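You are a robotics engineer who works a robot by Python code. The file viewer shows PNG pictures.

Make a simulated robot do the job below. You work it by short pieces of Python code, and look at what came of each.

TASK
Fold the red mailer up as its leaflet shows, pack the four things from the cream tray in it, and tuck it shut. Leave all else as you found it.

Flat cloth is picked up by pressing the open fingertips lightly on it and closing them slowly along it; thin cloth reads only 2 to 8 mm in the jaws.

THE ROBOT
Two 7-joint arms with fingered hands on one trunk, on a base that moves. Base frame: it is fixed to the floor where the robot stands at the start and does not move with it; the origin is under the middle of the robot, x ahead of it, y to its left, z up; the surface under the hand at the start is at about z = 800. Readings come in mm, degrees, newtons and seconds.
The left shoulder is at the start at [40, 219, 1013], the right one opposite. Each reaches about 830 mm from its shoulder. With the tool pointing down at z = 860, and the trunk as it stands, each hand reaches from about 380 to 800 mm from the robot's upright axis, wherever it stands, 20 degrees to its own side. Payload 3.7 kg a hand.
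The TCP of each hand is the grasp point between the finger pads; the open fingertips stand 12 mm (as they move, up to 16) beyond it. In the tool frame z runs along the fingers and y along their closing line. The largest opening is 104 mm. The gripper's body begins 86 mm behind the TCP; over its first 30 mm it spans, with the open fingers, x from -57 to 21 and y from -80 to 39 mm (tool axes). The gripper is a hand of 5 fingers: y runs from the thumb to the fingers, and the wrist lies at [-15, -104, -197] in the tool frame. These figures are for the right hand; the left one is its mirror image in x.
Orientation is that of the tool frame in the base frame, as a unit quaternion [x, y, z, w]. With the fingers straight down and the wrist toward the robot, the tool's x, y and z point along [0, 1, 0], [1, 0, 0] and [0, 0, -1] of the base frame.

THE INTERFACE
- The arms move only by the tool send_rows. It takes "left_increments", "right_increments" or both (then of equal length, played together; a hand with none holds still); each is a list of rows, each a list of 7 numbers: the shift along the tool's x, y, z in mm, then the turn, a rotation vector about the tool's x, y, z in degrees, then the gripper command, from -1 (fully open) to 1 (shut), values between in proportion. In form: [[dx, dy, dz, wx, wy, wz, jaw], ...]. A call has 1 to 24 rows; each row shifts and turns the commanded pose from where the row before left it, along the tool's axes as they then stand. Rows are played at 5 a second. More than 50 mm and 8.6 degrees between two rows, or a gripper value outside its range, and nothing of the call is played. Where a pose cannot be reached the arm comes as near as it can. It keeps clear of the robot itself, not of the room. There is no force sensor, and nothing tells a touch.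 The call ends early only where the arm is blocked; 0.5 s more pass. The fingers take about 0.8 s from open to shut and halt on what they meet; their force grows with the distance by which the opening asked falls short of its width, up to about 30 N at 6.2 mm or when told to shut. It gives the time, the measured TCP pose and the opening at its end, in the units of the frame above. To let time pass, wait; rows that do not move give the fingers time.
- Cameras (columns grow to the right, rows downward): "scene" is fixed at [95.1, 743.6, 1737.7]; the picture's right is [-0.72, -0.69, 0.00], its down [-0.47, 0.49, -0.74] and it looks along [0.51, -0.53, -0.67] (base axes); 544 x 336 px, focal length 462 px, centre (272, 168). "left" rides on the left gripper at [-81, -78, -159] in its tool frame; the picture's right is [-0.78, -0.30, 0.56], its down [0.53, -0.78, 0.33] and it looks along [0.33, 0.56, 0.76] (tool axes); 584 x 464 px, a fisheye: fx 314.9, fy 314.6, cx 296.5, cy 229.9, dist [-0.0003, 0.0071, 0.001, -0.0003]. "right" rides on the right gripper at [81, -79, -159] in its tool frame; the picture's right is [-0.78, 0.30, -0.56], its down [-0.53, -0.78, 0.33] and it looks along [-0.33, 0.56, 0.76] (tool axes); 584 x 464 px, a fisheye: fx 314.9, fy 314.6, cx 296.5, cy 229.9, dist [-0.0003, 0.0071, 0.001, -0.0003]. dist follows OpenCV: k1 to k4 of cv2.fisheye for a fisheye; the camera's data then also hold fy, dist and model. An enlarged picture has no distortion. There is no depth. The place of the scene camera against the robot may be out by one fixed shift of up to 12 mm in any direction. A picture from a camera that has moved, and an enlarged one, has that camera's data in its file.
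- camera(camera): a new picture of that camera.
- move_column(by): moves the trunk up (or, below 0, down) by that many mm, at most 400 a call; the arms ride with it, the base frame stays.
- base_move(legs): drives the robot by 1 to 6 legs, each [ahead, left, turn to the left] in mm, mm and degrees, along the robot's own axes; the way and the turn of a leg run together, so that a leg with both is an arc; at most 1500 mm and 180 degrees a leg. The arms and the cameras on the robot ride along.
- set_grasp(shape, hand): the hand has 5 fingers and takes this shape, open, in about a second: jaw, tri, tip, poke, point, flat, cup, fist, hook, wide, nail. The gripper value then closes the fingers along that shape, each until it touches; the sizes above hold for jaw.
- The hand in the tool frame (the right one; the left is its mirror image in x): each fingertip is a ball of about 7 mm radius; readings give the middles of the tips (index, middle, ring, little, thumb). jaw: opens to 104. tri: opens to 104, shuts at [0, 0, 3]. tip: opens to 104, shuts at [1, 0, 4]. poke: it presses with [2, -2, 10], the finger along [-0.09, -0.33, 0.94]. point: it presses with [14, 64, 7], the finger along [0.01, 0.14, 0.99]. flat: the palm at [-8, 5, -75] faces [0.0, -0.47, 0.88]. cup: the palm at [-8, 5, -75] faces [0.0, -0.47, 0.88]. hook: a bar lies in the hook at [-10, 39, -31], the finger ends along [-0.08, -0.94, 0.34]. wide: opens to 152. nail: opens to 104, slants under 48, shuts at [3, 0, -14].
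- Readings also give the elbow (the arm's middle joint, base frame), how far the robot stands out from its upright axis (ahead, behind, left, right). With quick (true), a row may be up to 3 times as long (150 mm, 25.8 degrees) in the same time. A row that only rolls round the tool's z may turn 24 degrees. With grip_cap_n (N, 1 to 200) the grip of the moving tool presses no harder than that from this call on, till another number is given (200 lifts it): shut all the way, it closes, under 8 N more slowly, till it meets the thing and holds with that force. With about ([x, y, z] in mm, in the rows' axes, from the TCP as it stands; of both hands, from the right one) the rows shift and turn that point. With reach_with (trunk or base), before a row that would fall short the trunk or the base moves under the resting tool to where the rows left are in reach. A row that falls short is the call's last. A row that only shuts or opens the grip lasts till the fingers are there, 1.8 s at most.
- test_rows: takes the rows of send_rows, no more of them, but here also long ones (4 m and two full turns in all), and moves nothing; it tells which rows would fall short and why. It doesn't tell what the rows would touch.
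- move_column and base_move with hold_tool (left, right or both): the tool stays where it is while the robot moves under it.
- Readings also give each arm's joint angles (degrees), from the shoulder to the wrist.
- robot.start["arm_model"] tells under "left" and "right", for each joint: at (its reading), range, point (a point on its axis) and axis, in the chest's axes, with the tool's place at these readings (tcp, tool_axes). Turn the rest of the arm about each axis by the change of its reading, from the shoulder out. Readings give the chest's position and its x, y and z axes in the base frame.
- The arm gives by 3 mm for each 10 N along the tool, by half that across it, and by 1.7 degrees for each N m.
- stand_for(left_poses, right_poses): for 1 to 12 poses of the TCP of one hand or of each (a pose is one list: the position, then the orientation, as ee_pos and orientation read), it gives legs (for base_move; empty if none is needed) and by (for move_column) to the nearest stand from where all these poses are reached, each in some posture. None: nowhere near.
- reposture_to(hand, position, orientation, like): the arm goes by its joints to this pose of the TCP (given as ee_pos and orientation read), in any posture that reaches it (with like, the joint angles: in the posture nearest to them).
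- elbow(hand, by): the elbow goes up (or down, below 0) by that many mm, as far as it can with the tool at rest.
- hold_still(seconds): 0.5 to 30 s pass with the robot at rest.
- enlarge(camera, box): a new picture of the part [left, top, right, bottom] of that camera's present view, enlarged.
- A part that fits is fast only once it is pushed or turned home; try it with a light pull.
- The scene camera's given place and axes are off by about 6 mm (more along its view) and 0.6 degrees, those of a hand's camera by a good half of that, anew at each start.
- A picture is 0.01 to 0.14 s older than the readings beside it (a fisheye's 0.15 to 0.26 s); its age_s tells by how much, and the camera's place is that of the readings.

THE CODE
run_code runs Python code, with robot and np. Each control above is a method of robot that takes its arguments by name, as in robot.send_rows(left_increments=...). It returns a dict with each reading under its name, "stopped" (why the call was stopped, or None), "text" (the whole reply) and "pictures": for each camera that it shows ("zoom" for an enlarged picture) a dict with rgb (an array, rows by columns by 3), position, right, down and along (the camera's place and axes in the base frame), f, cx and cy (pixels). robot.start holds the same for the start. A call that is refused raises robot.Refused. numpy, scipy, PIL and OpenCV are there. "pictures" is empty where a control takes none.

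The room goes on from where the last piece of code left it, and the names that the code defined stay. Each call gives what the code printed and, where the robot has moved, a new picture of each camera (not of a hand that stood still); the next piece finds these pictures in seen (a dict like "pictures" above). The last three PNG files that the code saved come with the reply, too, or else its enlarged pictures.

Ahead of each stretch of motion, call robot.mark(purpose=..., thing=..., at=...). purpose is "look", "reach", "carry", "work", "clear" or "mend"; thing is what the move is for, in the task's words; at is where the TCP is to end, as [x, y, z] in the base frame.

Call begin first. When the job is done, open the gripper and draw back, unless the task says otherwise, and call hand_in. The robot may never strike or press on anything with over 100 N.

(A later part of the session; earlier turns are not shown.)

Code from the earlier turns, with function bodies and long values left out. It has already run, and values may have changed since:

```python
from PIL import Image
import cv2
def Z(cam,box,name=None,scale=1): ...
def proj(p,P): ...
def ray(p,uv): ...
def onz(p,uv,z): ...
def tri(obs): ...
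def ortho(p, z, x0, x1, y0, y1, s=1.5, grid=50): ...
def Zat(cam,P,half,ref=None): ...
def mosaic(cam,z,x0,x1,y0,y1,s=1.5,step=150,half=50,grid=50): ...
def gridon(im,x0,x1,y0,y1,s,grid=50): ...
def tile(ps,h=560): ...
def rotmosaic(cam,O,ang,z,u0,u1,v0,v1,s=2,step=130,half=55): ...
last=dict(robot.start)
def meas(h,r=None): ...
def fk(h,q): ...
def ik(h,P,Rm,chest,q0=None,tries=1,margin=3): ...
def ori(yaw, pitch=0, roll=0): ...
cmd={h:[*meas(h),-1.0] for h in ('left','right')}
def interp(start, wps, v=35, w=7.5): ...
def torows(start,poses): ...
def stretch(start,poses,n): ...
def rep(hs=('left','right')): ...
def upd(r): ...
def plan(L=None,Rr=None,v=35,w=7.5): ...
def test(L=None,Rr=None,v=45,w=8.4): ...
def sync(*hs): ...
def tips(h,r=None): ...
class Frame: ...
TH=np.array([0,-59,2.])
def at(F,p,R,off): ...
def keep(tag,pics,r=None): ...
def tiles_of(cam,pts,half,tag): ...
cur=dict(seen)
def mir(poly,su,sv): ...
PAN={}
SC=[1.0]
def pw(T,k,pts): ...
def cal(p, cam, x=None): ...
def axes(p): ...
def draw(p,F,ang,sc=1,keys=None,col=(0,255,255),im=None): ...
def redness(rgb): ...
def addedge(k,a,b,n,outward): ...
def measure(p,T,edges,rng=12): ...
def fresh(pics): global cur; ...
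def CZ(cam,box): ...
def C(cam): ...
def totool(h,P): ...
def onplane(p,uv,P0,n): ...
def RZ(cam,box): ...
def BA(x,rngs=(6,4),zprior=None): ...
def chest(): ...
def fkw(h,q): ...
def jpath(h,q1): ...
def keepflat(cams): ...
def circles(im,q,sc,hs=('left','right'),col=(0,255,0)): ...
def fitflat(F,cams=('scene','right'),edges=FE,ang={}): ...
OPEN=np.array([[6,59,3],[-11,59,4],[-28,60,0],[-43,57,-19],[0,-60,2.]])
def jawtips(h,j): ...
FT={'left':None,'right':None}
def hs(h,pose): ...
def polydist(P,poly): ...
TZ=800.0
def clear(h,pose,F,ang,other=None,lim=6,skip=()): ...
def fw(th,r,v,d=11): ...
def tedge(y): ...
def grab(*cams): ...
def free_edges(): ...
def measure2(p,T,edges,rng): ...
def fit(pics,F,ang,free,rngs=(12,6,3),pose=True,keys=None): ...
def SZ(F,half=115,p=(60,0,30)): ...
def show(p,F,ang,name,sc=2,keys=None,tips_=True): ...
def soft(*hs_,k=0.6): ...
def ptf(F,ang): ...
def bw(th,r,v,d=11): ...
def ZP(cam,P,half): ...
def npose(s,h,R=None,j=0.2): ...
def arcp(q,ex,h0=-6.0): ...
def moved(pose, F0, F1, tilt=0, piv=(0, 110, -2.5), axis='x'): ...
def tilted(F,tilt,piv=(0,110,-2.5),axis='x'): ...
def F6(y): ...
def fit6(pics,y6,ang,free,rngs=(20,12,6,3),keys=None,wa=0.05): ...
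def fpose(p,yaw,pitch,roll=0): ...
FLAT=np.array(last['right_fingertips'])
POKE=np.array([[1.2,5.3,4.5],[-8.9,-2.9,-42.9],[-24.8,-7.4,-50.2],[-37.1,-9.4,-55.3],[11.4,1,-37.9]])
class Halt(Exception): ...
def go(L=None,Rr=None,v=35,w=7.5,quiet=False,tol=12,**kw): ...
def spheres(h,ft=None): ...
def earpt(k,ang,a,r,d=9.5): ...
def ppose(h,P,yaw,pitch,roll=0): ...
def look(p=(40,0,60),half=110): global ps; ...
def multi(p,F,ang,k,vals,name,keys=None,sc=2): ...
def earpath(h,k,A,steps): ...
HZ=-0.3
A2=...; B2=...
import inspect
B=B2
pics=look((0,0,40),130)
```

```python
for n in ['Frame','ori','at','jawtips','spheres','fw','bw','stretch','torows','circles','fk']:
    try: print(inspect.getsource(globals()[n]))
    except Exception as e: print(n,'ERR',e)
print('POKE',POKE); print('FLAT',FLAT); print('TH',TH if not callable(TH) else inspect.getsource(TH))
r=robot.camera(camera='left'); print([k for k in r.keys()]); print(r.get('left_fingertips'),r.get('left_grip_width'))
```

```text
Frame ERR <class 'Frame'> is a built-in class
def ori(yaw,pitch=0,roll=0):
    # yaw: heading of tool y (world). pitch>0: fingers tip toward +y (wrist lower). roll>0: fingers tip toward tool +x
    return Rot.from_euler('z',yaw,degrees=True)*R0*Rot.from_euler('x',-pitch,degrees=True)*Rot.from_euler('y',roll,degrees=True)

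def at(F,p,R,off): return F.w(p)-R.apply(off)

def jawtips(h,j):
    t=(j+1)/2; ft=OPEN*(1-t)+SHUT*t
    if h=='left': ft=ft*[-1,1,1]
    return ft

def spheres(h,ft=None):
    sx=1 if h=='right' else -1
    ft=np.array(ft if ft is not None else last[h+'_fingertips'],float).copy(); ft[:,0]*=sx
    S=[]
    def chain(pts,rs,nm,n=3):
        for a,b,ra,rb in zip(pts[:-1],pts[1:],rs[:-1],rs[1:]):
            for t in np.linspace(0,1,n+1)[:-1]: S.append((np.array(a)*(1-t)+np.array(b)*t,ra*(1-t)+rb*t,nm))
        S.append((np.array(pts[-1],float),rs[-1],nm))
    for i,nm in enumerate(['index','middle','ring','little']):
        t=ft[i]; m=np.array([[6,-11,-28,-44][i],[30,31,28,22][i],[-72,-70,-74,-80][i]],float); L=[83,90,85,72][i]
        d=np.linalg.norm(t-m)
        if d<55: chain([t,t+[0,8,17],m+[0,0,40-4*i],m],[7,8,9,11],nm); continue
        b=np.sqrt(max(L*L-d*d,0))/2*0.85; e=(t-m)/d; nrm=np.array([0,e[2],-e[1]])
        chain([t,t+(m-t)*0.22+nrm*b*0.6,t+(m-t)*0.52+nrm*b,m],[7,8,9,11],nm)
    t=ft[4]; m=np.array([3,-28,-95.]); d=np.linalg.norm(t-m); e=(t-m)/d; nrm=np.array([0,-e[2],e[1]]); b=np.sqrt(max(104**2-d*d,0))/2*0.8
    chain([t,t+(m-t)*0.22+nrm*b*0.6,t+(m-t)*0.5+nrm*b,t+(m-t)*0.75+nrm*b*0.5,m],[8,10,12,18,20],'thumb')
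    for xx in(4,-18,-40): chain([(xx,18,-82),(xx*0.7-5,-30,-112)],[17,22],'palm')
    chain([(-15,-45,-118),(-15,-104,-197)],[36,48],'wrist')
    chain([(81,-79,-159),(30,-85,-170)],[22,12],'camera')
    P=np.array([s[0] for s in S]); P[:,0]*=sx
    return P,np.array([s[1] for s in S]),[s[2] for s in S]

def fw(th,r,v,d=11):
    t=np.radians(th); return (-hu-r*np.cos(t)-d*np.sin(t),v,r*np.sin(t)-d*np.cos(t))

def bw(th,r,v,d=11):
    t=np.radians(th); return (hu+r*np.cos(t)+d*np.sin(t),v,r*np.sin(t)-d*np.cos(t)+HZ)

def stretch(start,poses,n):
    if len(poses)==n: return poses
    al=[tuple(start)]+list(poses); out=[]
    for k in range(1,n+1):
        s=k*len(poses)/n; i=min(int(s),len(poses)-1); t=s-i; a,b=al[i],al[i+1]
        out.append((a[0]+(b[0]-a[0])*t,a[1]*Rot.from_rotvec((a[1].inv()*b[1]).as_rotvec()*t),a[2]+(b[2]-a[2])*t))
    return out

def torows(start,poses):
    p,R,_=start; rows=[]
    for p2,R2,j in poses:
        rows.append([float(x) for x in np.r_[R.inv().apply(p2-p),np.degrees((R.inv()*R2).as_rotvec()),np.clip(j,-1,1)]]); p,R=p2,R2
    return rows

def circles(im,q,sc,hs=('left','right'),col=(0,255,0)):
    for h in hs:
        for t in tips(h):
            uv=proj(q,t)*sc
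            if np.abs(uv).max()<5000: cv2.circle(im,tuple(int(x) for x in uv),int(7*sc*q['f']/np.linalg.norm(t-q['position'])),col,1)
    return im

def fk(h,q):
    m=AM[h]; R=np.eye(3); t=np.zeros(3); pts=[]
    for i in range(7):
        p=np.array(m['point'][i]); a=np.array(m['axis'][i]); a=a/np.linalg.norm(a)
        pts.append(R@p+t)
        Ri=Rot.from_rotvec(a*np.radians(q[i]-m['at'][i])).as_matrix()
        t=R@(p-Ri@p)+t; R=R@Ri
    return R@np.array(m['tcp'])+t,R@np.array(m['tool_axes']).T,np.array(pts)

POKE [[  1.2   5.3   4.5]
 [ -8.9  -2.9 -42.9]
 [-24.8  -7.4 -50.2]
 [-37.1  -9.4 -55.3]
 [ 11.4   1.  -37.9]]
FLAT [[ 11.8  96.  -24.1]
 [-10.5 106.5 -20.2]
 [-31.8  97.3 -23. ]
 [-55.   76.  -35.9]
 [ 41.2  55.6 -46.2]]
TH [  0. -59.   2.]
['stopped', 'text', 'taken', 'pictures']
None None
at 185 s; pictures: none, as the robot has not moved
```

```python
BT=Frame(503,172,803.1,3.6)
WO=np.array([[5,83,-13.5],[-11.4,83,-12.5],[-27.8,80,-14.5],[-45.5,70,-29],[-0.9,-82,-12.5]])
def widetips(h,j):
    w=152*(1-j)/2
    if w<=104: return jawtips(h,1-2*w/104)
    t=(w-104)/48; ft=OPEN*(1-t)+WO*t; ft[:,2]=OPEN[:,2]+(WO[:,2]-OPEN[:,2])*(0.45*t+0.55*t*t)
    return ft*[-1,1,1] if h=='left' else ft
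def jw(w): return 1-2*w/152
def jj(w): return 1-2*w/104
FT['left']=lambda j: widetips('left',j)
def keys_side(h):
    s=1 if h=='left' else -1; ix=jawtips(h,-1)[0]; K=[]
    R=BT.ori(-10*s,68); K.append(('lift0',at(BT,(-60,165*s,-14),R,ix),R))
    R=BT.ori(-25*s,62); K.append(('lift1',at(BT,(-55,120*s,58),R,ix),R))
    R=BT.ori(-90*s,55); K.append(('roll0',at(BT,(-15,199*s,92),R,jawtips(h,-0.3)[0]),R))
    R=BT.ori(-90*s,30); K.append(('roll1',at(BT,(-15,60*s,85),R,jawtips(h,-0.3)[0]),R))
    R=BT.ori(-90*s,0); K.append(('roll2',BT.w((-12,107*s,28)),R))
    K.append(('floor',BT.w((-5,-10*s,2)),R))
    R=BT.ori(0,0,-70*s); K.append(('ears',BT.w((0,100*s,68)),R))
    return K
for d in (470,510,550):
  for zc in (1121,1040):
    ch=(np.r_[BT.w((-d,-13,0))[:2],zc],4.0); print('d',d,'z',zc)
    for h in ('left','right'):
        q=np.array(last['left_joint angles'],float)
        if h=='right': q=q*[1,1,1,1,-1,-1,-1]
        for nm,P,R in keys_side(h):
            e,q,pts=ik(h,P,R,ch,q,tries=3)
            if h=='left' or e>2: print('  ',h,nm,round(e,1),np.round(q).astype(int),'elb',np.round(pts[3]).astype(int),'wr',np.round(pts[5]).astype(int))
```

```text
d 470 z 1121
   left lift0 0.0 [-22  30 -27  98  44  45 -27] elb [-41 493 856] wr [190 381 713]
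   left lift1 0.0 [-23  40 -23 118  50  22 -26] elb [-34 541 885] wr [212 400 811]
   left roll0 0.0 [ 50  52 -65  59 -13  87  71] elb [206 599 993] wr [481 618 891]
   left roll1 0.0 [ 64  51 -76  88 -39  54  98] elb [ 236  597 1032] wr [491 458 989]
   left roll2 0.0 [ 79  45 -91  94 -70  55 128] elb [ 276  576 1076] wr [ 493  383 1028]
   left floor 0.0 [ 78  27 -95  86 -77  49 139] elb [ 333  496 1060] wr [ 507  267 1002]
   left ears 0.0 [ 46  62 -74 108 -29   5 169] elb [ 161  629 1012] wr [381 455 924]
d 470 z 1040
   left lift0 0.0 [-30  28 -16 117  46  30 -32] elb [-76 483 785] wr [190 381 713]
   left lift1 0.0 [-28  31  -8 133  51   1 -28] elb [-62 503 789] wr [212 400 811]
   left roll0 0.0 [  33   30    4   70  120 -103  -72] elb [212 522 823] wr [481 618 891]
   left roll1 0.0 [ 39  25 -11  93  97 -93 -51] elb [247 492 829] wr [491 458 989]
   left roll2 0.0 [  49   26  -27   96   79 -102  -42] elb [277 494 863] wr [ 493  383 1028]
   left floor 0.0 [ 50  12 -37  90  68 -95 -37] elb [305 421 855] wr [ 507  267 1002]
   left ears 0.0 [ 16   3  14 116  61 -85  34] elb [164 378 743] wr [381 455 924]
d 510 z 1121
   left lift0 0.0 [-16  28 -27  94  44  42 -25] elb [-52 484 844] wr [190 381 713]
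   left lift1 0.0 [-15  38 -24 113  50  19 -24] elb [-43 532 871] wr [212 400 811]
   left roll0 0.0 [ 58  43 -73  42 -11  94  69] elb [213 565 998] wr [481 618 891]
   left roll1 0.0 [ 71  45 -84  77 -32  57  92] elb [ 228  574 1046] wr [491 458 989]
   left roll2 0.0 [  86   39 -102   82  -58   53  119] elb [ 262  549 1101] wr [ 493  383 1028]
   left floor 0.0 [  84   22 -104   74  -61   46  127] elb [ 310  467 1087] wr [ 507  267 1002]
   left ears 0.0 [ 54  58 -79  99 -18   9 161] elb [ 152  615 1016] wr [381 455 924]
   right lift0 57.9 [ -17   25  -18   91 -161  -36 -169] elb [  -7 -222  838] wr [ 241 -129  711]
d 510 z 1040
   left lift0 0.0 [-22  26 -16 113  48  26 -32] elb [-83 474 768] wr [190 381 713]
   left lift1 0.0 [-19  29  -9 128  51  -3 -27] elb [-63 492 770] wr [212 400 811]
   left roll0 0.0 [  43   27    4   56  113 -107  -76] elb [214 506 847] wr [481 618 891]
   left roll1 0.0 [ 45  20 -11  81  93 -96 -57] elb [236 469 845] wr [491 458 989]
   left roll2 0.0 [  53   21  -26   85   75 -103  -49] elb [259 471 875] wr [ 493  383 1028]
   left floor 0.0 [ 54   8 -35  79  67 -95 -44] elb [281 400 871] wr [ 507  267 1002]
   left ears 0.0 [ 22   4  12 107  61 -82  32] elb [152 382 755] wr [381 455 924]
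d 550 z 1121
   left lift0 0.0 [ -9  27 -29  89  45  40 -24] elb [-58 478 836] wr [190 381 713]
   left lift1 0.0 [ -7  37 -27 107  51  17 -22] elb [-48 526 862] wr [212 400 811]
   left roll0 4.2 [ 65  26 -82   8  -5 109  67] elb [ 237  486 1003] wr [476 616 894]
   left roll1 0.0 [ 77  38 -93  63 -23  62  86] elb [ 220  542 1062] wr [491 458 989]
   left roll2 0.0 [  91   31 -112   69  -44   54  108] elb [ 247  514 1121] wr [ 493  383 1028]
   left floor 0.0 [  88   15 -112   60  -44   48  114] elb [ 284  429 1102] wr [ 507  267 1002]
   left ears 0.0 [ 63  53 -89  89   0  12 147] elb [ 146  598 1029] wr [381 455 924]
d 550 z 1040
   left lift0 0.0 [-15  25 -17 108  49  23 -32] elb [-87 467 755] wr [190 381 713]
   left lift1 0.0 [-10  28 -10 122  52  -5 -26] elb [-63 487 759] wr [212 400 811]
   left roll0 0.0 [  55   23    5   37  103 -112  -85] elb [217 489 890] wr [481 618 891]
   left roll1 0.0 [  52   15   -8   68   86 -100  -63] elb [225 441 866] wr [491 458 989]
   left roll2 0.0 [  57   16  -23   72   69 -104  -56] elb [240 441 890] wr [ 493  383 1028]
   left floor 0.0 [ 58   3 -30  65  62 -95 -53] elb [257 371 890] wr [ 507  267 1002]
   left ears 0.0 [ 28   2  13  97  58 -82  28] elb [144 372 772] wr [381 455 924]
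at 185 s; pictures: none, as the robot has not moved
```

```python
p=B.w((-5,-30,28))
robot.mark(purpose='clear',thing='red mailer floor',at=[float(x) for x in p])
go(Rr=[(p,B.ori(90,0),-1)])
robot.mark(purpose='reach',thing='red mailer front wall',at=[461.,398.,888.])
r=upd(robot.base_move(legs=[[-140,8,0]],hold_tool='right')); print(r['text'][:1500])
sync(); rep(); print(last['left_fingertips'],last['left_grip_width'])
```

```text
right tcp [582.  185.5 830.3] err [ 1.1  1.2 -0.8] rot [ 0.2 -0.   0.1] w 99.8 q [ 107   18 -130  100  125  -18  -31] elb [ 514 -150 1196]
t: 189.0
left_ee_pos: [464.3, 397.0, 887.9]
left_orientation: [0.655, 0.626, -0.307, 0.291]
left_grip_width: 152.1
left_shape: wide
left_fingertips: [[-5.3, 83.0, -15.4], [10.4, 82.6, -13.4], [28.5, 83.7, -17.0], [46.2, 77.9, -38.2], [-0.2, -83.7, -14.8]]
left_joint angles: [13.5, 59.8, -13.7, 105.5, 97.9, -50.3, 20.6]
left_elbow: [82.4, 624.7, 969.7]
right_ee_pos: [586.3, 186.7, 829.7]
right_orientation: [0.021, 1.0, 0.001, 0.0]
right_grip_width: 99.0
right_shape: jaw
right_fingertips: [[5.4, 57.4, 3.0], [-10.3, 59.0, 4.2], [-26.8, 59.8, 0.5], [-43.0, 56.0, -18.1], [-0.5, -59.4, 1.7]]
right_joint angles: [90.5, 12.4, -112.4, 58.1, 135.3, -46.1, -57.8]
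right_elbow: [390.8, -114.6, 1118.3]
trunk travel left (down, up): [-360.0, 111.0]
robot x, y, heading: [18.1, 132.7, 4.4]
stands out: [633.0, 368.0, 568.0, 346.0]
chest position: [22.0, 132.7, 1123.3]
chest axes: [[0.9975, 0.0711, -0.0021], [-0.0711, 0.9975, -0.0016], [0.002, 0.0017, 1.0]]
left tcp [464.3 397.  887.9] err [0. 0. 0.] rot [0. 0. 0.] w 152.1 q [ 14  60 -14 106  98 -50  21] elb [ 82 625 970]
right tcp [586.3 186.7 829.7] err [0. 0. 0.] rot [0. 0. 0.] w 99.0 q [  90   12 -112   58  135  -46  -58] elb [ 391 -115 1118]
[[-5.3, 83.0, -15.4], [10.4, 82.6, -13.4], [28.5, 83.7, -17.0], [46.2, 77.9, -38.2], [-0.2, -83.7, -14.8]] 152.1
at 189 s; pictures: scene, right, left
```

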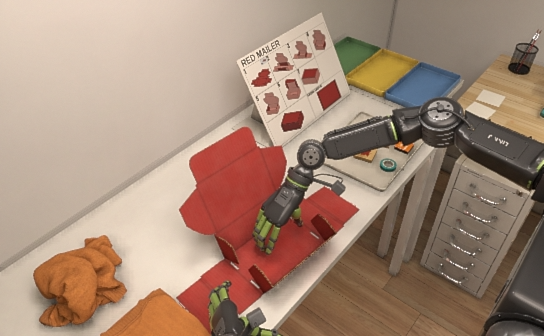

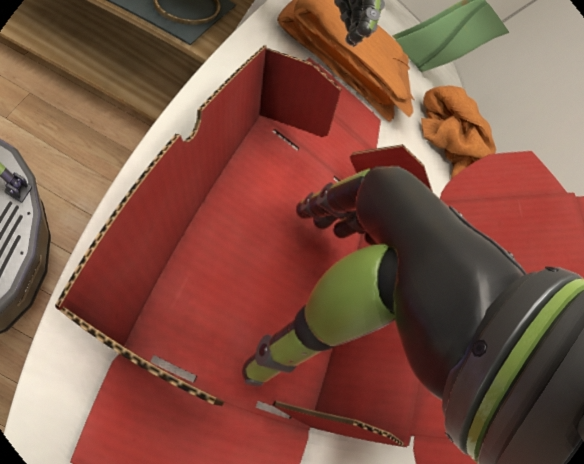

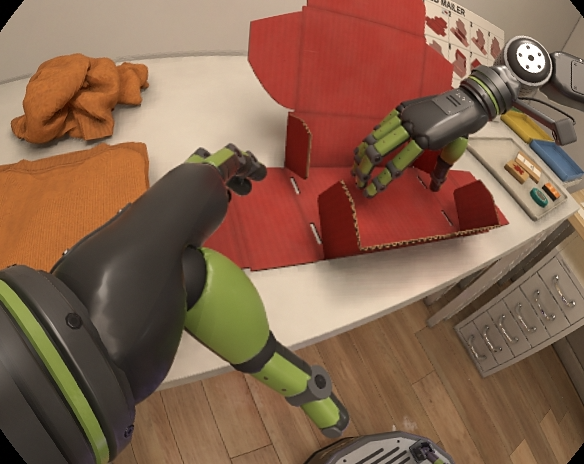

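```python
WO=np.array(last['left_fingertips'])*[-1,1,1]
pics=look((0,0,40),120)
B2,A2=fit(pics,B,A2,['F','B','eFL','eFR','eBL','eBR','lid'])
B=B2; A=dict(A2)
show(pics[2],B,A,'a.png'); show(pics[0],B,A,'b.png',sc=1)
# pinch pose on the front wall
def fwp(th,r,v): return fw(th,r,v,d=1.3)
Rp=B.ori(0,27)
Pp=B.w(fwp(A['F'],50,42))
wpsL=[(B.w((-118,110,118)),B.ori(0,20,-22),jw(70)),(B.w(fwp(A['F'],100,42)),Rp,jw(44)),(Pp,Rp,jw(40))]
for ps_ in interp(cmd['left'],wpsL): print(np.round(B.b(ps_[0])),clear('left',ps_,B,A,cmd['right']))
test(L=wpsL);
```

```text
pose [587.2 214.   -2.4] {'F': (63.2, 18), 'B': (65.3, 15), 'eFL': (93.2, 6), 'eFR': (87.4, 9), 'eBL': (91.6, 14), 'eBR': (94.5, 5), 'lid': (-2.9, 0)} n 235 med 0.32
[-128.  164.   91.] 
[-126.  151.   98.] 
[-123.  137.  105.] 
[-121.  124.  111.] 
[-118.  110.  118.] 
[-117.   93.  111.] 
[-117.   76.  103.] 
[-116.   59.   96.] 
[-115.   42.   89.] 
[-104.   42.   66.] 
[-93.  42.  44.] 
every row is in reach
left fingertips at the last pose, as now bent (base frame): [[563.0, 252.0, 900.0], [565.0, 269.0, 898.0], [565.0, 286.0, 902.0], [551.0, 304.0, 918.0], [415.0, 264.0, 824.0]]
at 189 s; pictures: scene, a.png, b.png
```

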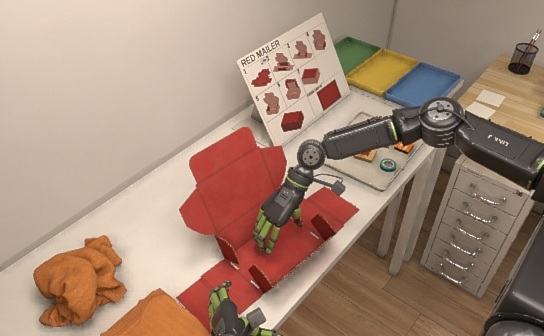

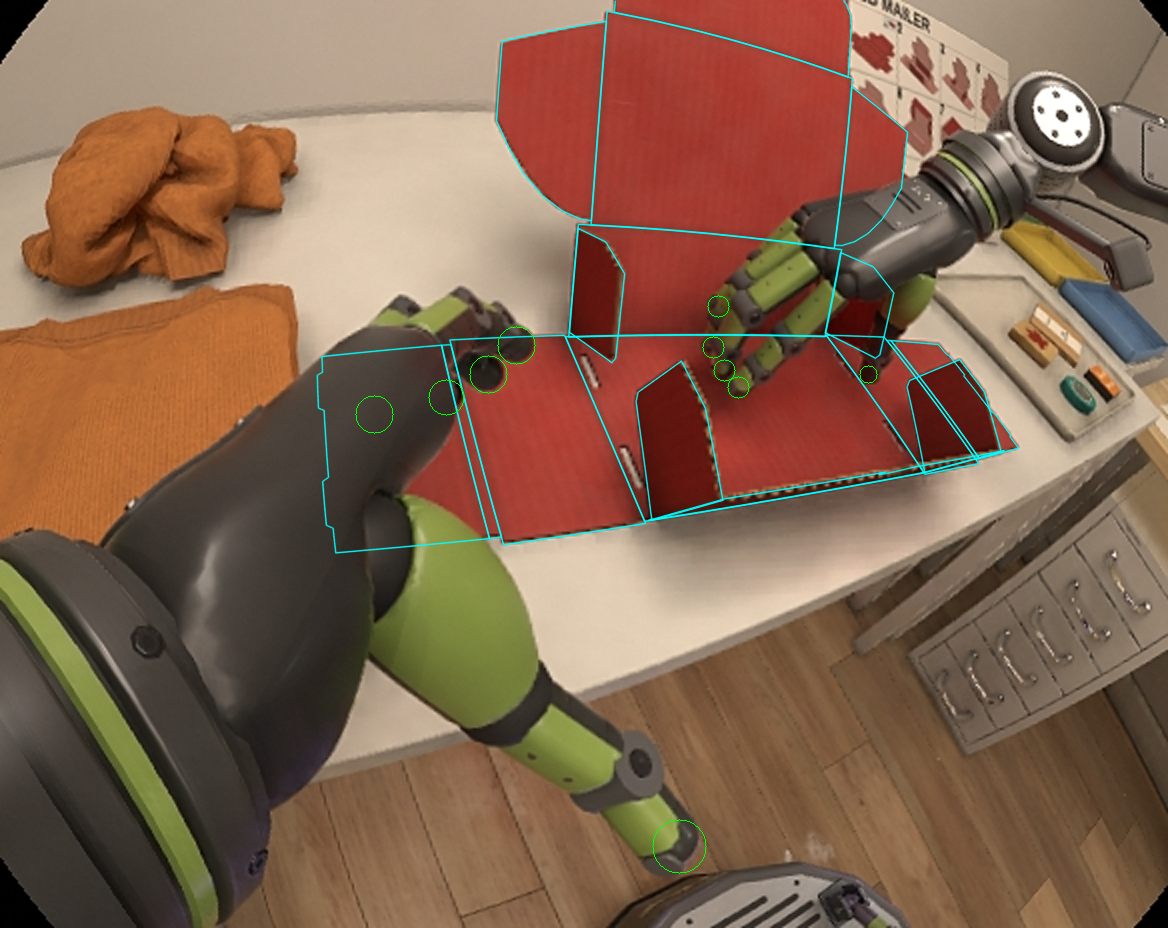

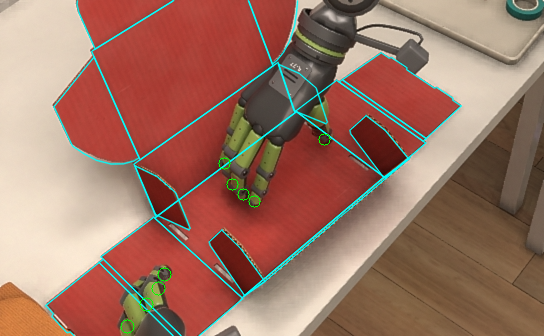

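```python
robot.mark(purpose='reach',thing='red mailer front wall',at=[float(x) for x in Pp])
go(L=wpsL)
print(last['left_fingertips'],last['left_grip_width']); print(widetips('left',jw(40)))
```

```text
left tcp [495.3 262.3 851.7] err [-1.2  2.4  4.6] rot [-0.1 -0.2 -0.1] w 38.8 q [ 25  32 -48 127  -8 -74  53] elb [163 513 876]
[[-6.0, 26.5, 3.4], [10.5, 26.7, 3.4], [27.5, 28.0, -0.7], [42.3, 30.2, -12.0], [-0.3, -28.4, 2.8]] 38.8
[[ -6.   27.    3.6]
 [ 11.   27.    4. ]
 [ 27.4  28.    0. ]
 [ 42.4  28.1 -14.7]
 [ -0.  -28.    2.6]]
at 192 s; pictures: scene, left
```

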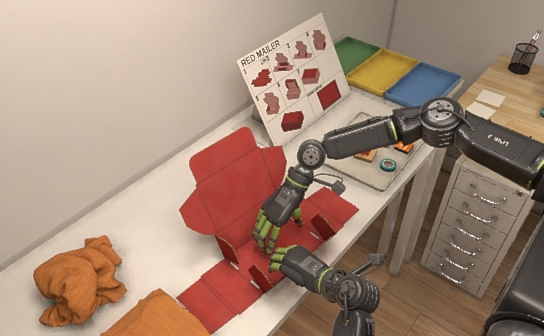

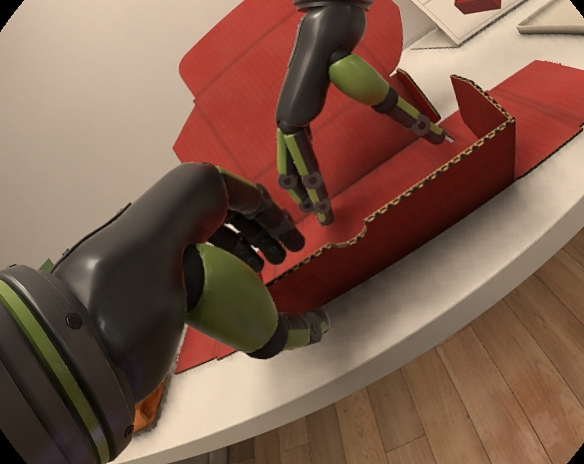

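```python
soft('left','right',k=0.8)
BT=Frame(505,172,803.1,3.6)
robot.mark(purpose='reach',thing='red mailer front wall',at=[float(x) for x in Pp])
go(L=[(Pp,Rp,jw(30),1),(Pp,Rp,1,1)],grip_cap_n=14)
print(last['left_fingertips'])
tg=moved(cmd['left'],B,BT)
wr=[(BT.w((3,8,26)),BT.ori(90,0),-1,5)]
wl=[(tg[0],tg[1],1,5)]
r=test(L=wl,Rr=wr)
if 'every row' in r['text']:
    robot.mark(purpose='carry',thing='red mailer',at=[float(x) for x in tg[0]])
    go(L=wl,Rr=wr)
    B=BT
    pics=look((0,0,40),100)
    B2,A2=fit(pics,B,A,['F','B','eFL','eFR','eBL','eBR','lid'])
    show(pics[2],B2,A2,'a.png'); show(pics[0],B2,A2,'b.png',sc=2)
```

```text
left tcp [497.5 261.  847.6] err [1.  1.1 0.5] rot [ 0.1 -0.2 -0. ] w 0.0 q [ 25  31 -48 126  -9 -74  53] elb [162 511 872]
[[-6.2, 4.4, 4.1], [11.2, 5.5, 2.5], [28.3, 5.2, 0.1], [43.2, 4.9, -11.9], [0.3, -10.4, 3.7]]
every row is in reach
left fingertips at the last pose, as now bent (base frame): [[417.0, 201.0, 843.0], [417.0, 218.0, 845.0], [414.0, 235.0, 847.0], [407.0, 249.0, 858.0], [405.0, 207.0, 837.0]]
right fingertips at the last pose, as now bent (base frame): [[497.0, 237.0, 826.0], [514.0, 240.0, 825.0], [530.0, 242.0, 829.0], [546.0, 239.0, 847.0], [510.0, 122.0, 828.0]]
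left tcp [409.7 205.7 846.9] err [-0.3 -2.4 -0.2] rot [ 0.1 -0.1 -0.1] w 0.0 q [ 17  20 -60 134 -31 -92  55] elb [140 448 836]
right tcp [505.6 180.4 830.1] err [-1.9  0.2  1. ] rot [ 0.1 -0.1 -0.3] w 99.0 q [  96   20 -118   82  130  -37  -50] elb [ 385 -155 1146]
pose [506.  178.5   8. ] {'F': (67.3, 6), 'B': (65.4, 0), 'eFL': (93.2, 0), 'eFR': (86.7, 3), 'eBL': (81.6, 3), 'eBR': (94.5, 0), 'lid': (-5.3, 0)} n 86 med 0.35
at 196 s; pictures: scene, right, left, a.png, b.png
```

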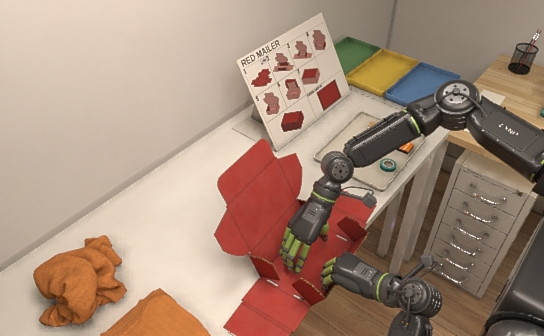

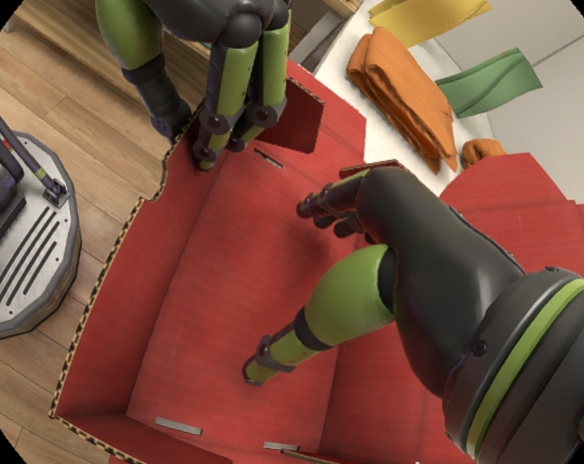

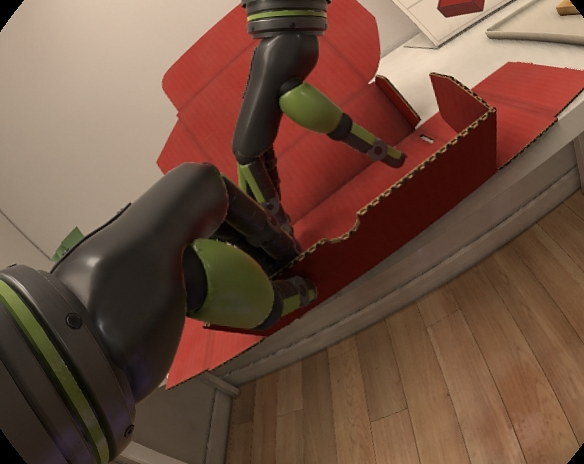

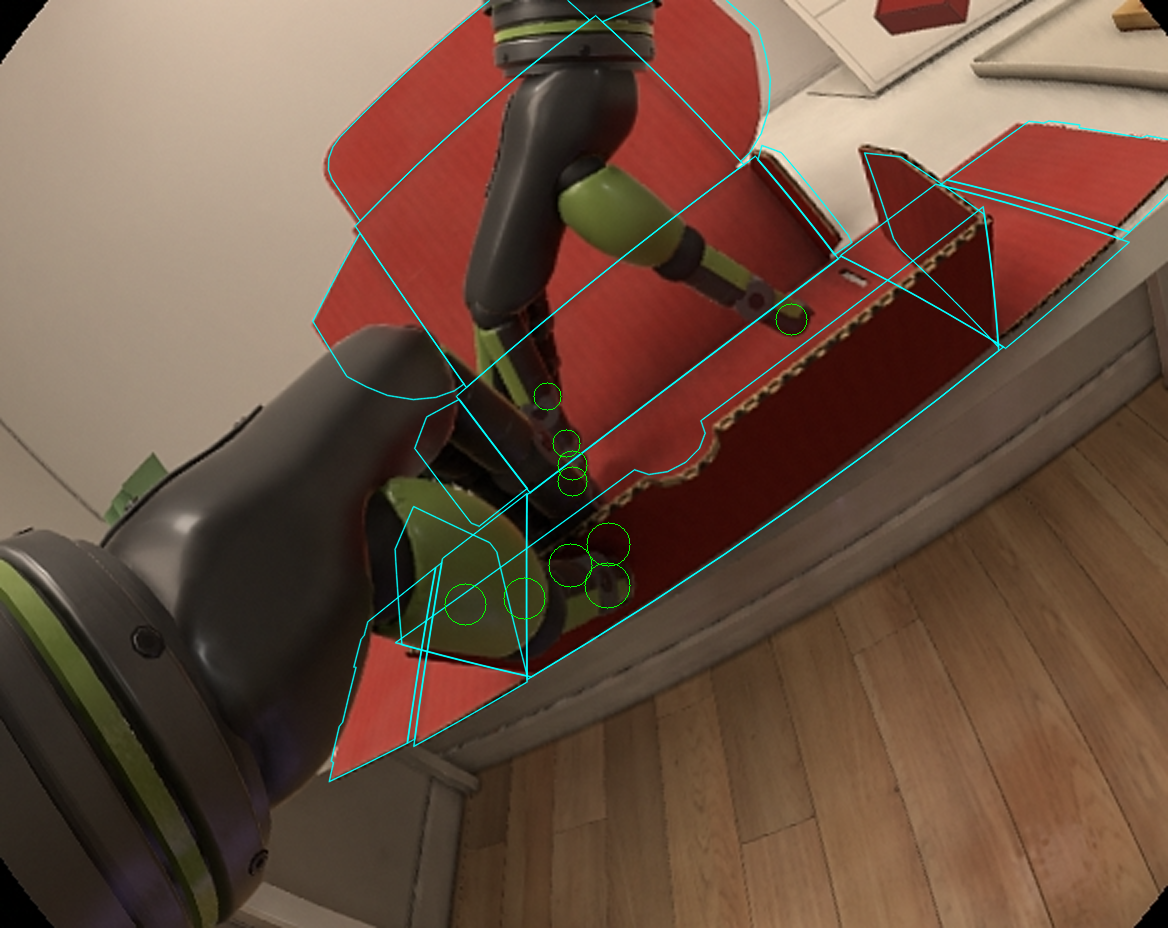

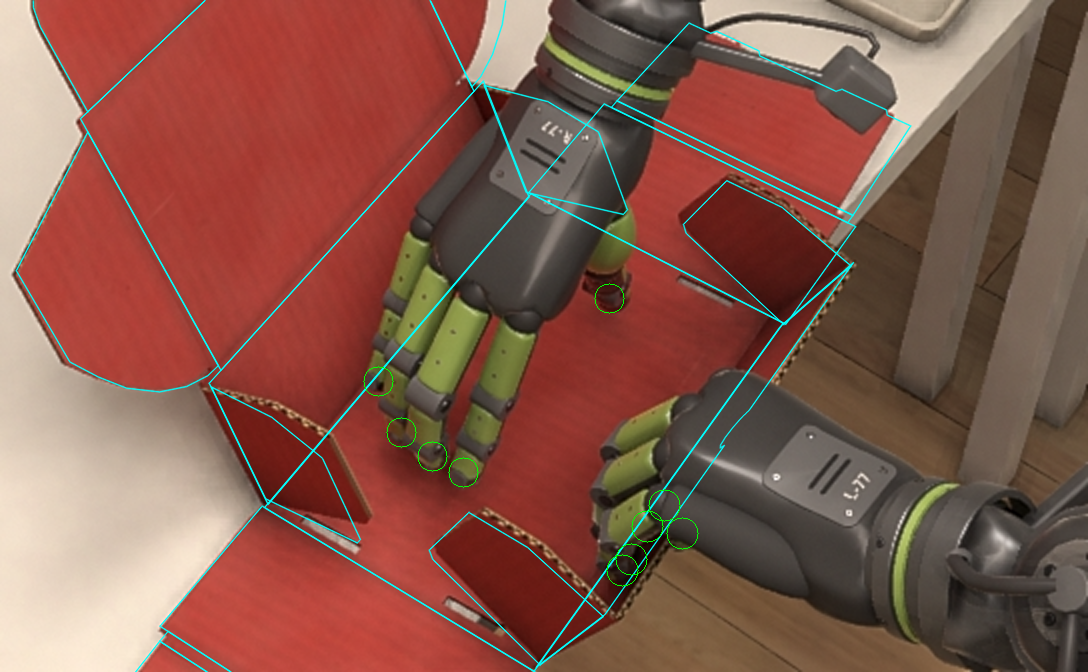

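```python
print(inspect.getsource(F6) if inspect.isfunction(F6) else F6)
B6,A6=fit6(pics,[506,176,803.1,8,0,0],A,['F','B'],rngs=(25,16,10,6,3))
B6,A6=fit6(pics,[*B6.o,*B6.R.as_euler('ZYX',degrees=True)[[0]],0,0],A6,['F','B','eFL','eFR','eBL','eBR','lid'],rngs=(16,10,6,3))
print(B6.o,B6.R.as_euler('xyz',degrees=True))
def drawedge(im,p,sc):
    ys=np.linspace(-200,500,60); P=np.c_[tedge(ys),ys,np.full(60,800.3)]
    uv=proj(p,P)*sc
    for a in uv:
        if np.abs(a).max()<5000: cv2.circle(im,(int(a[0]),int(a[1])),2,(255,0,255),-1)
    return im
Image.fromarray(drawedge(draw(pics[2],B6,A6,2),pics[2],2)).save('a.png')
Image.fromarray(drawedge(draw(pics[0],B6,A6,2),pics[0],2)).save('b.png')
```

```text
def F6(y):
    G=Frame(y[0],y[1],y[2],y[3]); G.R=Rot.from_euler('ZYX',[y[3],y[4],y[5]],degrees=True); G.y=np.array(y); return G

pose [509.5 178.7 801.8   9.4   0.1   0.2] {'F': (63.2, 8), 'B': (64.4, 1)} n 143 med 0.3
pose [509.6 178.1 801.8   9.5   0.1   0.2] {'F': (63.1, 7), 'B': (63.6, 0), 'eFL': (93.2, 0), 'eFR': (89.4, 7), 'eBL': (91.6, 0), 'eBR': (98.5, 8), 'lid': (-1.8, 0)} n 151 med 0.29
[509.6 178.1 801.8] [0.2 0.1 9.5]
at 196 s; pictures: a.png, b.png
```

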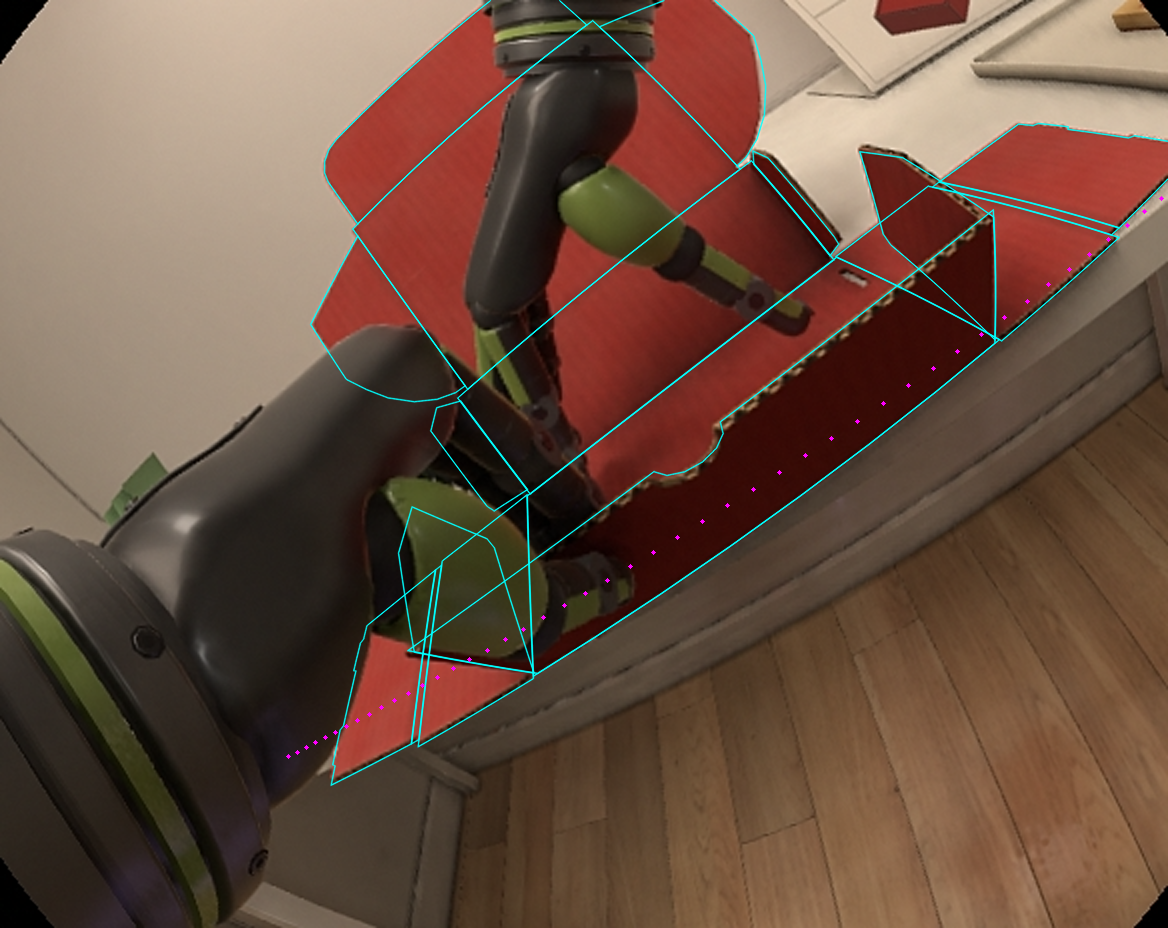

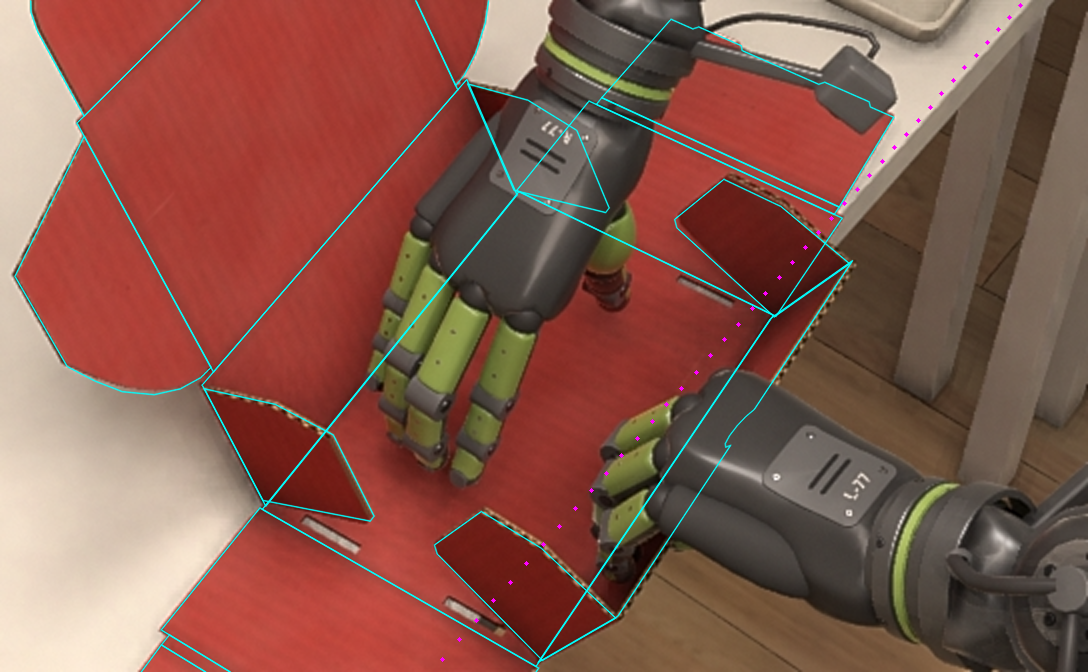

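```python
Bn=Frame(509.3,178.0,803.1,9.5)
BT=Frame(505,175,803.1,2.8)
tg=moved(cmd['left'],Bn,BT)
robot.mark(purpose='carry',thing='red mailer',at=[float(x) for x in tg[0]])
go(L=[(tg[0],tg[1],1,2)],Rr=[(BT.w((5,8,19)),BT.ori(90,0),-1,2)])
B=BT
pics=look((0,0,40),100)
B2,A2=fit(pics,B,A,['F','B','eFL','eFR','eBL','eBR','lid'],rngs=(20,12,6,3))
Image.fromarray(drawedge(draw(pics[0],B2,A2,2),pics[0],2)).save('b.png')
```

```text
left tcp [412.5 214.7 845.5] err [ 2.6 -1.8 -1.6] rot [ 0.2 -0.2  0.2] w 0.0 q [ 17  26 -58 137 -24 -85  54] elb [131 484 845]
right tcp [509.  184.  821.6] err [-0.6  0.8 -0.5] rot [0.1 0.1 0.1] w 99.0 q [  95   19 -117   80  130  -36  -51] elb [ 388 -150 1139]
pose [508.3 183.3   6.5] {'F': (64.9, 4), 'B': (64.9, 0), 'eFL': (85.6, 2), 'eFR': (88.9, 9), 'eBL': (91.8, 5), 'eBR': (98.4, 7), 'lid': (-3.3, 0)} n 161 med 0.43
at 197 s; pictures: scene, right, left, b.png
```

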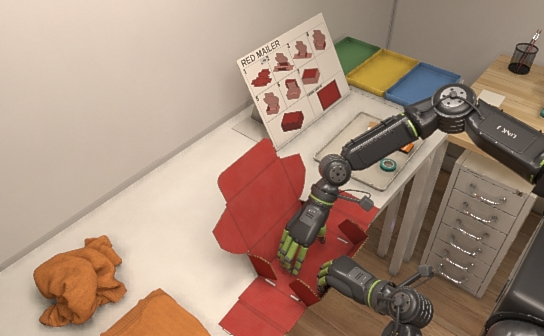

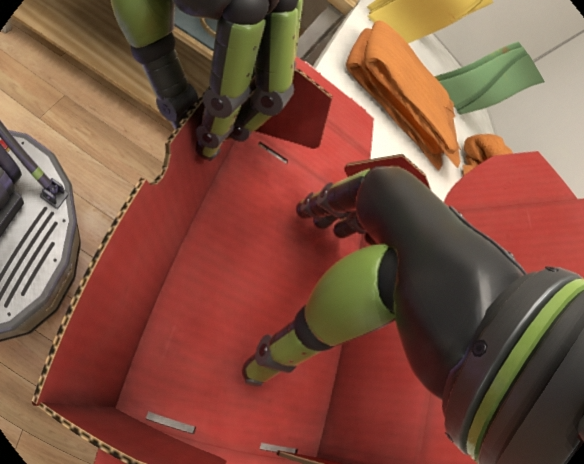

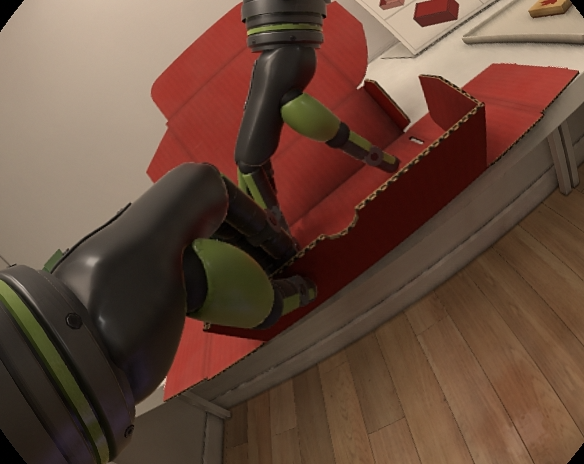

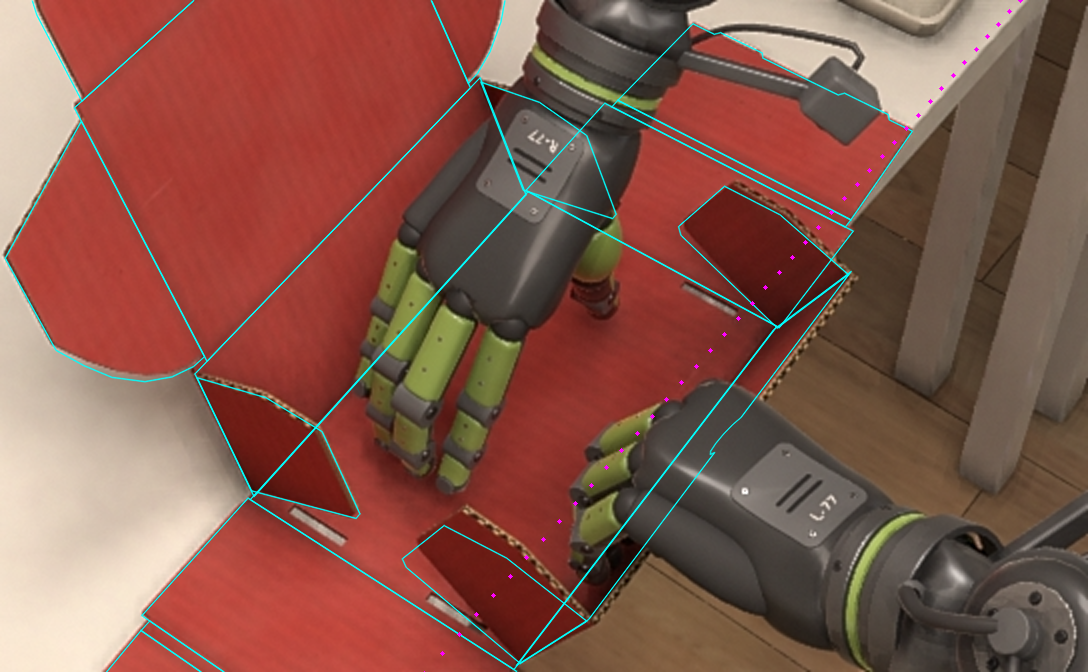

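```python
Bn=B2
BT=Frame(505,181,803.1,2.8)
tg=moved(cmd['left'],Bn,BT)
robot.mark(purpose='carry',thing='red mailer',at=[float(x) for x in tg[0]])
go(L=[(tg[0],tg[1],1,1)])
B=BT
pics=look((0,0,40),100)
B2,A2=fit(pics,B,A,['F','B','eFR','eBL','eBR','lid'],rngs=(20,12,6,3))
for v_ in (165,-165):
    P=B2.w((-70,v_,0)); print(v_,'overhang',tedge(P[1])-P[0])
Image.fromarray(drawedge(draw(pics[0],B2,A2,2),pics[0],2)).save('b.png')
```

```text
left tcp [410.8 220.8 845.7] err [ 1.9  0.3 -1.4] rot [ 0.2 -0.1  0.1] w 0.0 q [ 17  30 -57 138 -20 -81  54] elb [127 503 858]
pose [506.1 184.4   4.2] {'F': (63.4, 6), 'B': (64.0, 0), 'eFR': (88.5, 9), 'eBL': (91.1, 4), 'eBR': (97.7, 6), 'lid': (-1.6, 0)} n 164 med 0.31
165 overhang 27.445375873630837
-165 overhang 23.916421117906964
at 198 s; pictures: scene, left, b.png
```

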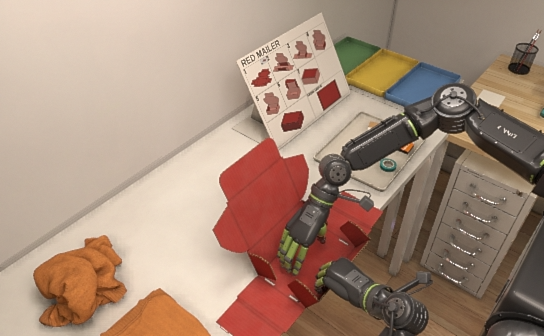

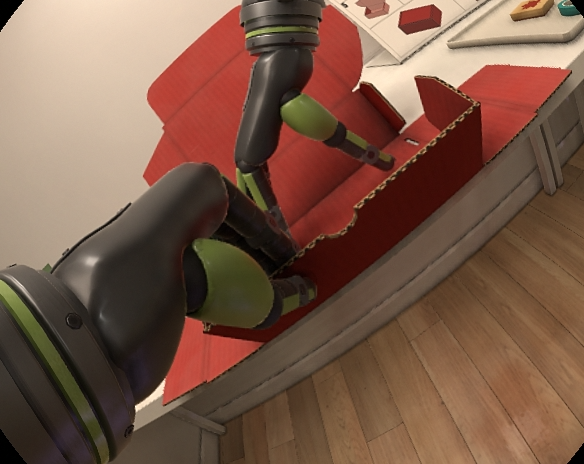

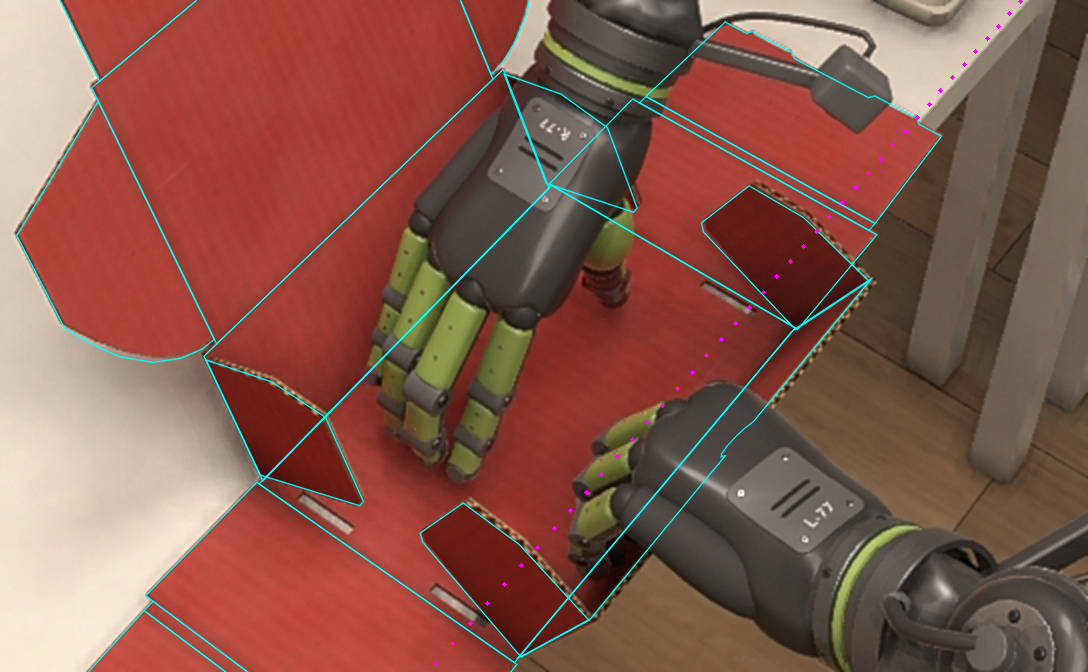

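```python
B=B2; A=dict(A2); A['eFL']=91; A['B']=63.3; A['lid']=-0.5
v0=111.3*SC[0]
def flap_pt(al,r,d,u,s=1):   # point at r along outer wall, d off its outer side (from the inner face)
    a=np.radians(al); return (u,s*(v0+r*np.cos(a)+d*np.sin(a)),r*np.sin(a)-d*np.cos(a)+HZ)
def liftpose(h,al,u=-57,extra=0,jawv=None,pitch=None):
    s=1 if h=='left' else -1; t=al/90
    R=B.ori(-s*(3+19*t),pitch or 68-8*t); j=jawv if jawv is not None else (jw(104) if h=='left' else -1)
    ix=(FT[h](j) if FT[h] else jawtips(h,j))[0]
    return (at(B,flap_pt(al,61-8*t,9.8+extra,u,s),R,ix),R,j)
cb=B.b(cmd['left'][0]); print(cb)
wl=[(cmd['left'][0],cmd['left'][1],jw(34),1),(B.w((-120,cb[1]+8,90)),B.ori(0,33),jw(44)),(B.w((-158,cb[1]+45,66)),B.ori(0,46),jw(64)),(B.w((-150,140,-5)),B.ori(-2,58),jw(90)),liftpose('left',0,u=-92,extra=7),liftpose('left',0,u=-57,extra=6)]
wr=[(B.w((5,8,2)),B.ori(90,0),-1,1)]
for ps_ in interp(cmd['left'],wl): print(np.round(B.b(ps_[0])),clear('left',ps_,B,A,cmd['right']))
lift=[liftpose('left',a) for a in (0,12,26,40,54,66,78,88)]
for a,ps_ in zip((0,12,26,40,54,66,78,88),lift): print(a,np.round(B.b(ps_[0])),clear('left',ps_,B,{**A,'oL':a},cmd['right']))
test(L=wl+lift);
```

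```text
[-94.3  43.1  44. ]
[-94.  43.  44.] 
[-107.   47.   67.] 
[-120.   51.   90.] 
[-139.   70.   78.] 
[-158.   88.   66.] 
[-155.  105.   42.] 
[-153.  123.   19.] 
[-150.  140.   -5.] 
[-139.  153.  -27.] 
[-128.  166.  -49.] 
[-117.  178.  -71.] 
[-99. 178. -70.] 
[-82. 178. -70.] oL/middle13:-0 sL/middle12:-1 iL/middle12:-1 table/middle10:6
0 [-82. 178. -64.] oL/index2:-4 sL/middle12:-7 iL/middle12:-7 table/middle10:6
12 [-82. 179. -51.] oL/index2:-4 sL/middle12:-3 iL/middle12:-4
26 [-83. 177. -36.] oL/index2:-3 sL/middle13:-0 iL/middle13:-1
40 [-83. 172. -23.] oL/index2:-2 sL/middle13:4 iL/middle13:4
54 [-84. 164. -12.] oL/index2:-1 sL/index3:5
66 [-84. 156.  -5.] oL/index0:1
78 [-84. 147.   0.] oL/index0:1
88 [-84. 139.   3.] eFL/index0:5 oL/index0:1
left hand would fall short: row 4, 5 (row 4: joint 4 at its end (1 is at the shoulder); short by 30.0 mm and 6.0 degrees; another posture of the arm reaches the last pose; with reach_with the robot looks for a place from which the rows are in reach)
left fingertips at the last pose, as now bent (base frame): [[419.0, 308.0, 807.0], [421.0, 324.0, 807.0], [422.0, 341.0, 806.0], [416.0, 358.0, 814.0], [412.0, 316.0, 797.0]]
at 198 s; pictures: scene
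```

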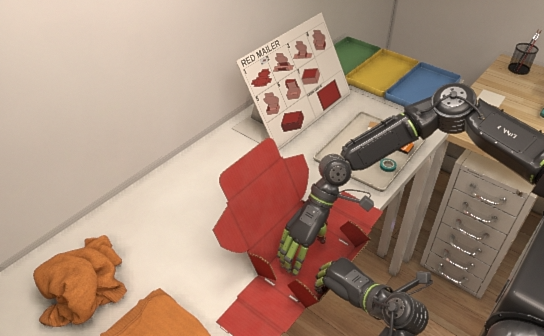

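```python
def liftpose(h,al,u=-57,extra=0,w=148,pitch=None):
    s=1 if h=='left' else -1; t=al/90
    R=B.ori(-s*(3+19*t),pitch or 64-10*t); j=jw(w)
    ix=widetips(h,j)[0]
    return (at(B,flap_pt(al,60-7*t,9.8+extra,u,s),R,ix),R,j)
wl=[(cmd['left'][0],cmd['left'][1],jw(34),1),(B.w((-116,cb[1]+10,92)),B.ori(0,27),jw(44)),(B.w((-122,125,84)),B.ori(0,27),jw(60)),(B.w((-128,160,30)),B.ori(-1,36),jw(90)),(B.w((-128,172,-40)),B.ori(-2,52),jw(130)),liftpose('left',0,u=-84,extra=7),liftpose('left',0,u=-57,extra=6)]
for ps_ in interp(cmd['left'],wl): print(np.round(B.b(ps_[0])),clear('left',ps_,B,A,cmd['right']))
AL=(0,12,26,40,54,66,78,88)
lift=[liftpose('left',a) for a in AL]
for a,ps_ in zip(AL,lift): print(a,np.round(B.b(ps_[0])),clear('left',ps_,B,{**A,'oL':a},cmd['right']))
test(L=wl+lift);
```

```text
[-94.  43.  44.] 
[-105.   48.   68.] 
[-116.   53.   92.] 
[-118.   77.   89.] 
[-120.  101.   87.] 
[-122.  125.   84.] 
[-125.  143.   57.] 
[-128.  160.   30.] 
[-128.  164.    7.] 
[-128.  168.  -17.] 
[-128.  172.  -40.] 
[-118.  174.  -68.] oL/middle10:6
[-107.  177.  -96.] 
[-80. 177. -95.] oL/middle13:2 sL/middle12:2 iL/middle12:2 table/middle10:5
0 [-80. 177. -89.] oL/middle12:-2 sL/middle12:-4 iL/middle12:-3 table/middle10:5
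12 [-82. 178. -76.] oL/index2:-2 sL/middle12:-0 iL/middle12:-0 table/middle10:5
26 [-84. 176. -61.] oL/index2:-1 sL/middle13:3 iL/middle13:3
40 [-85. 171. -48.] oL/index2:-1
54 [-86. 164. -37.] oL/index2:0
66 [-88. 156. -29.] oL/index0:1
78 [-88. 148. -24.] oL/index0:1
88 [-89. 140. -21.] eFL/index0:5 oL/index0:1
left hand would fall short: row 3, 4, 5 (row 3: joint 4 at its end (1 is at the shoulder); short by 7.0 mm and 1.0 degrees; another posture of the arm reaches the last pose; with reach_with the robot looks for a place from which the rows are in reach)
left fingertips at the last pose, as now bent (base frame): [[415.0, 309.0, 783.0], [417.0, 325.0, 783.0], [418.0, 342.0, 782.0], [413.0, 359.0, 791.0], [407.0, 317.0, 773.0]]
at 198 s; pictures: scene
```

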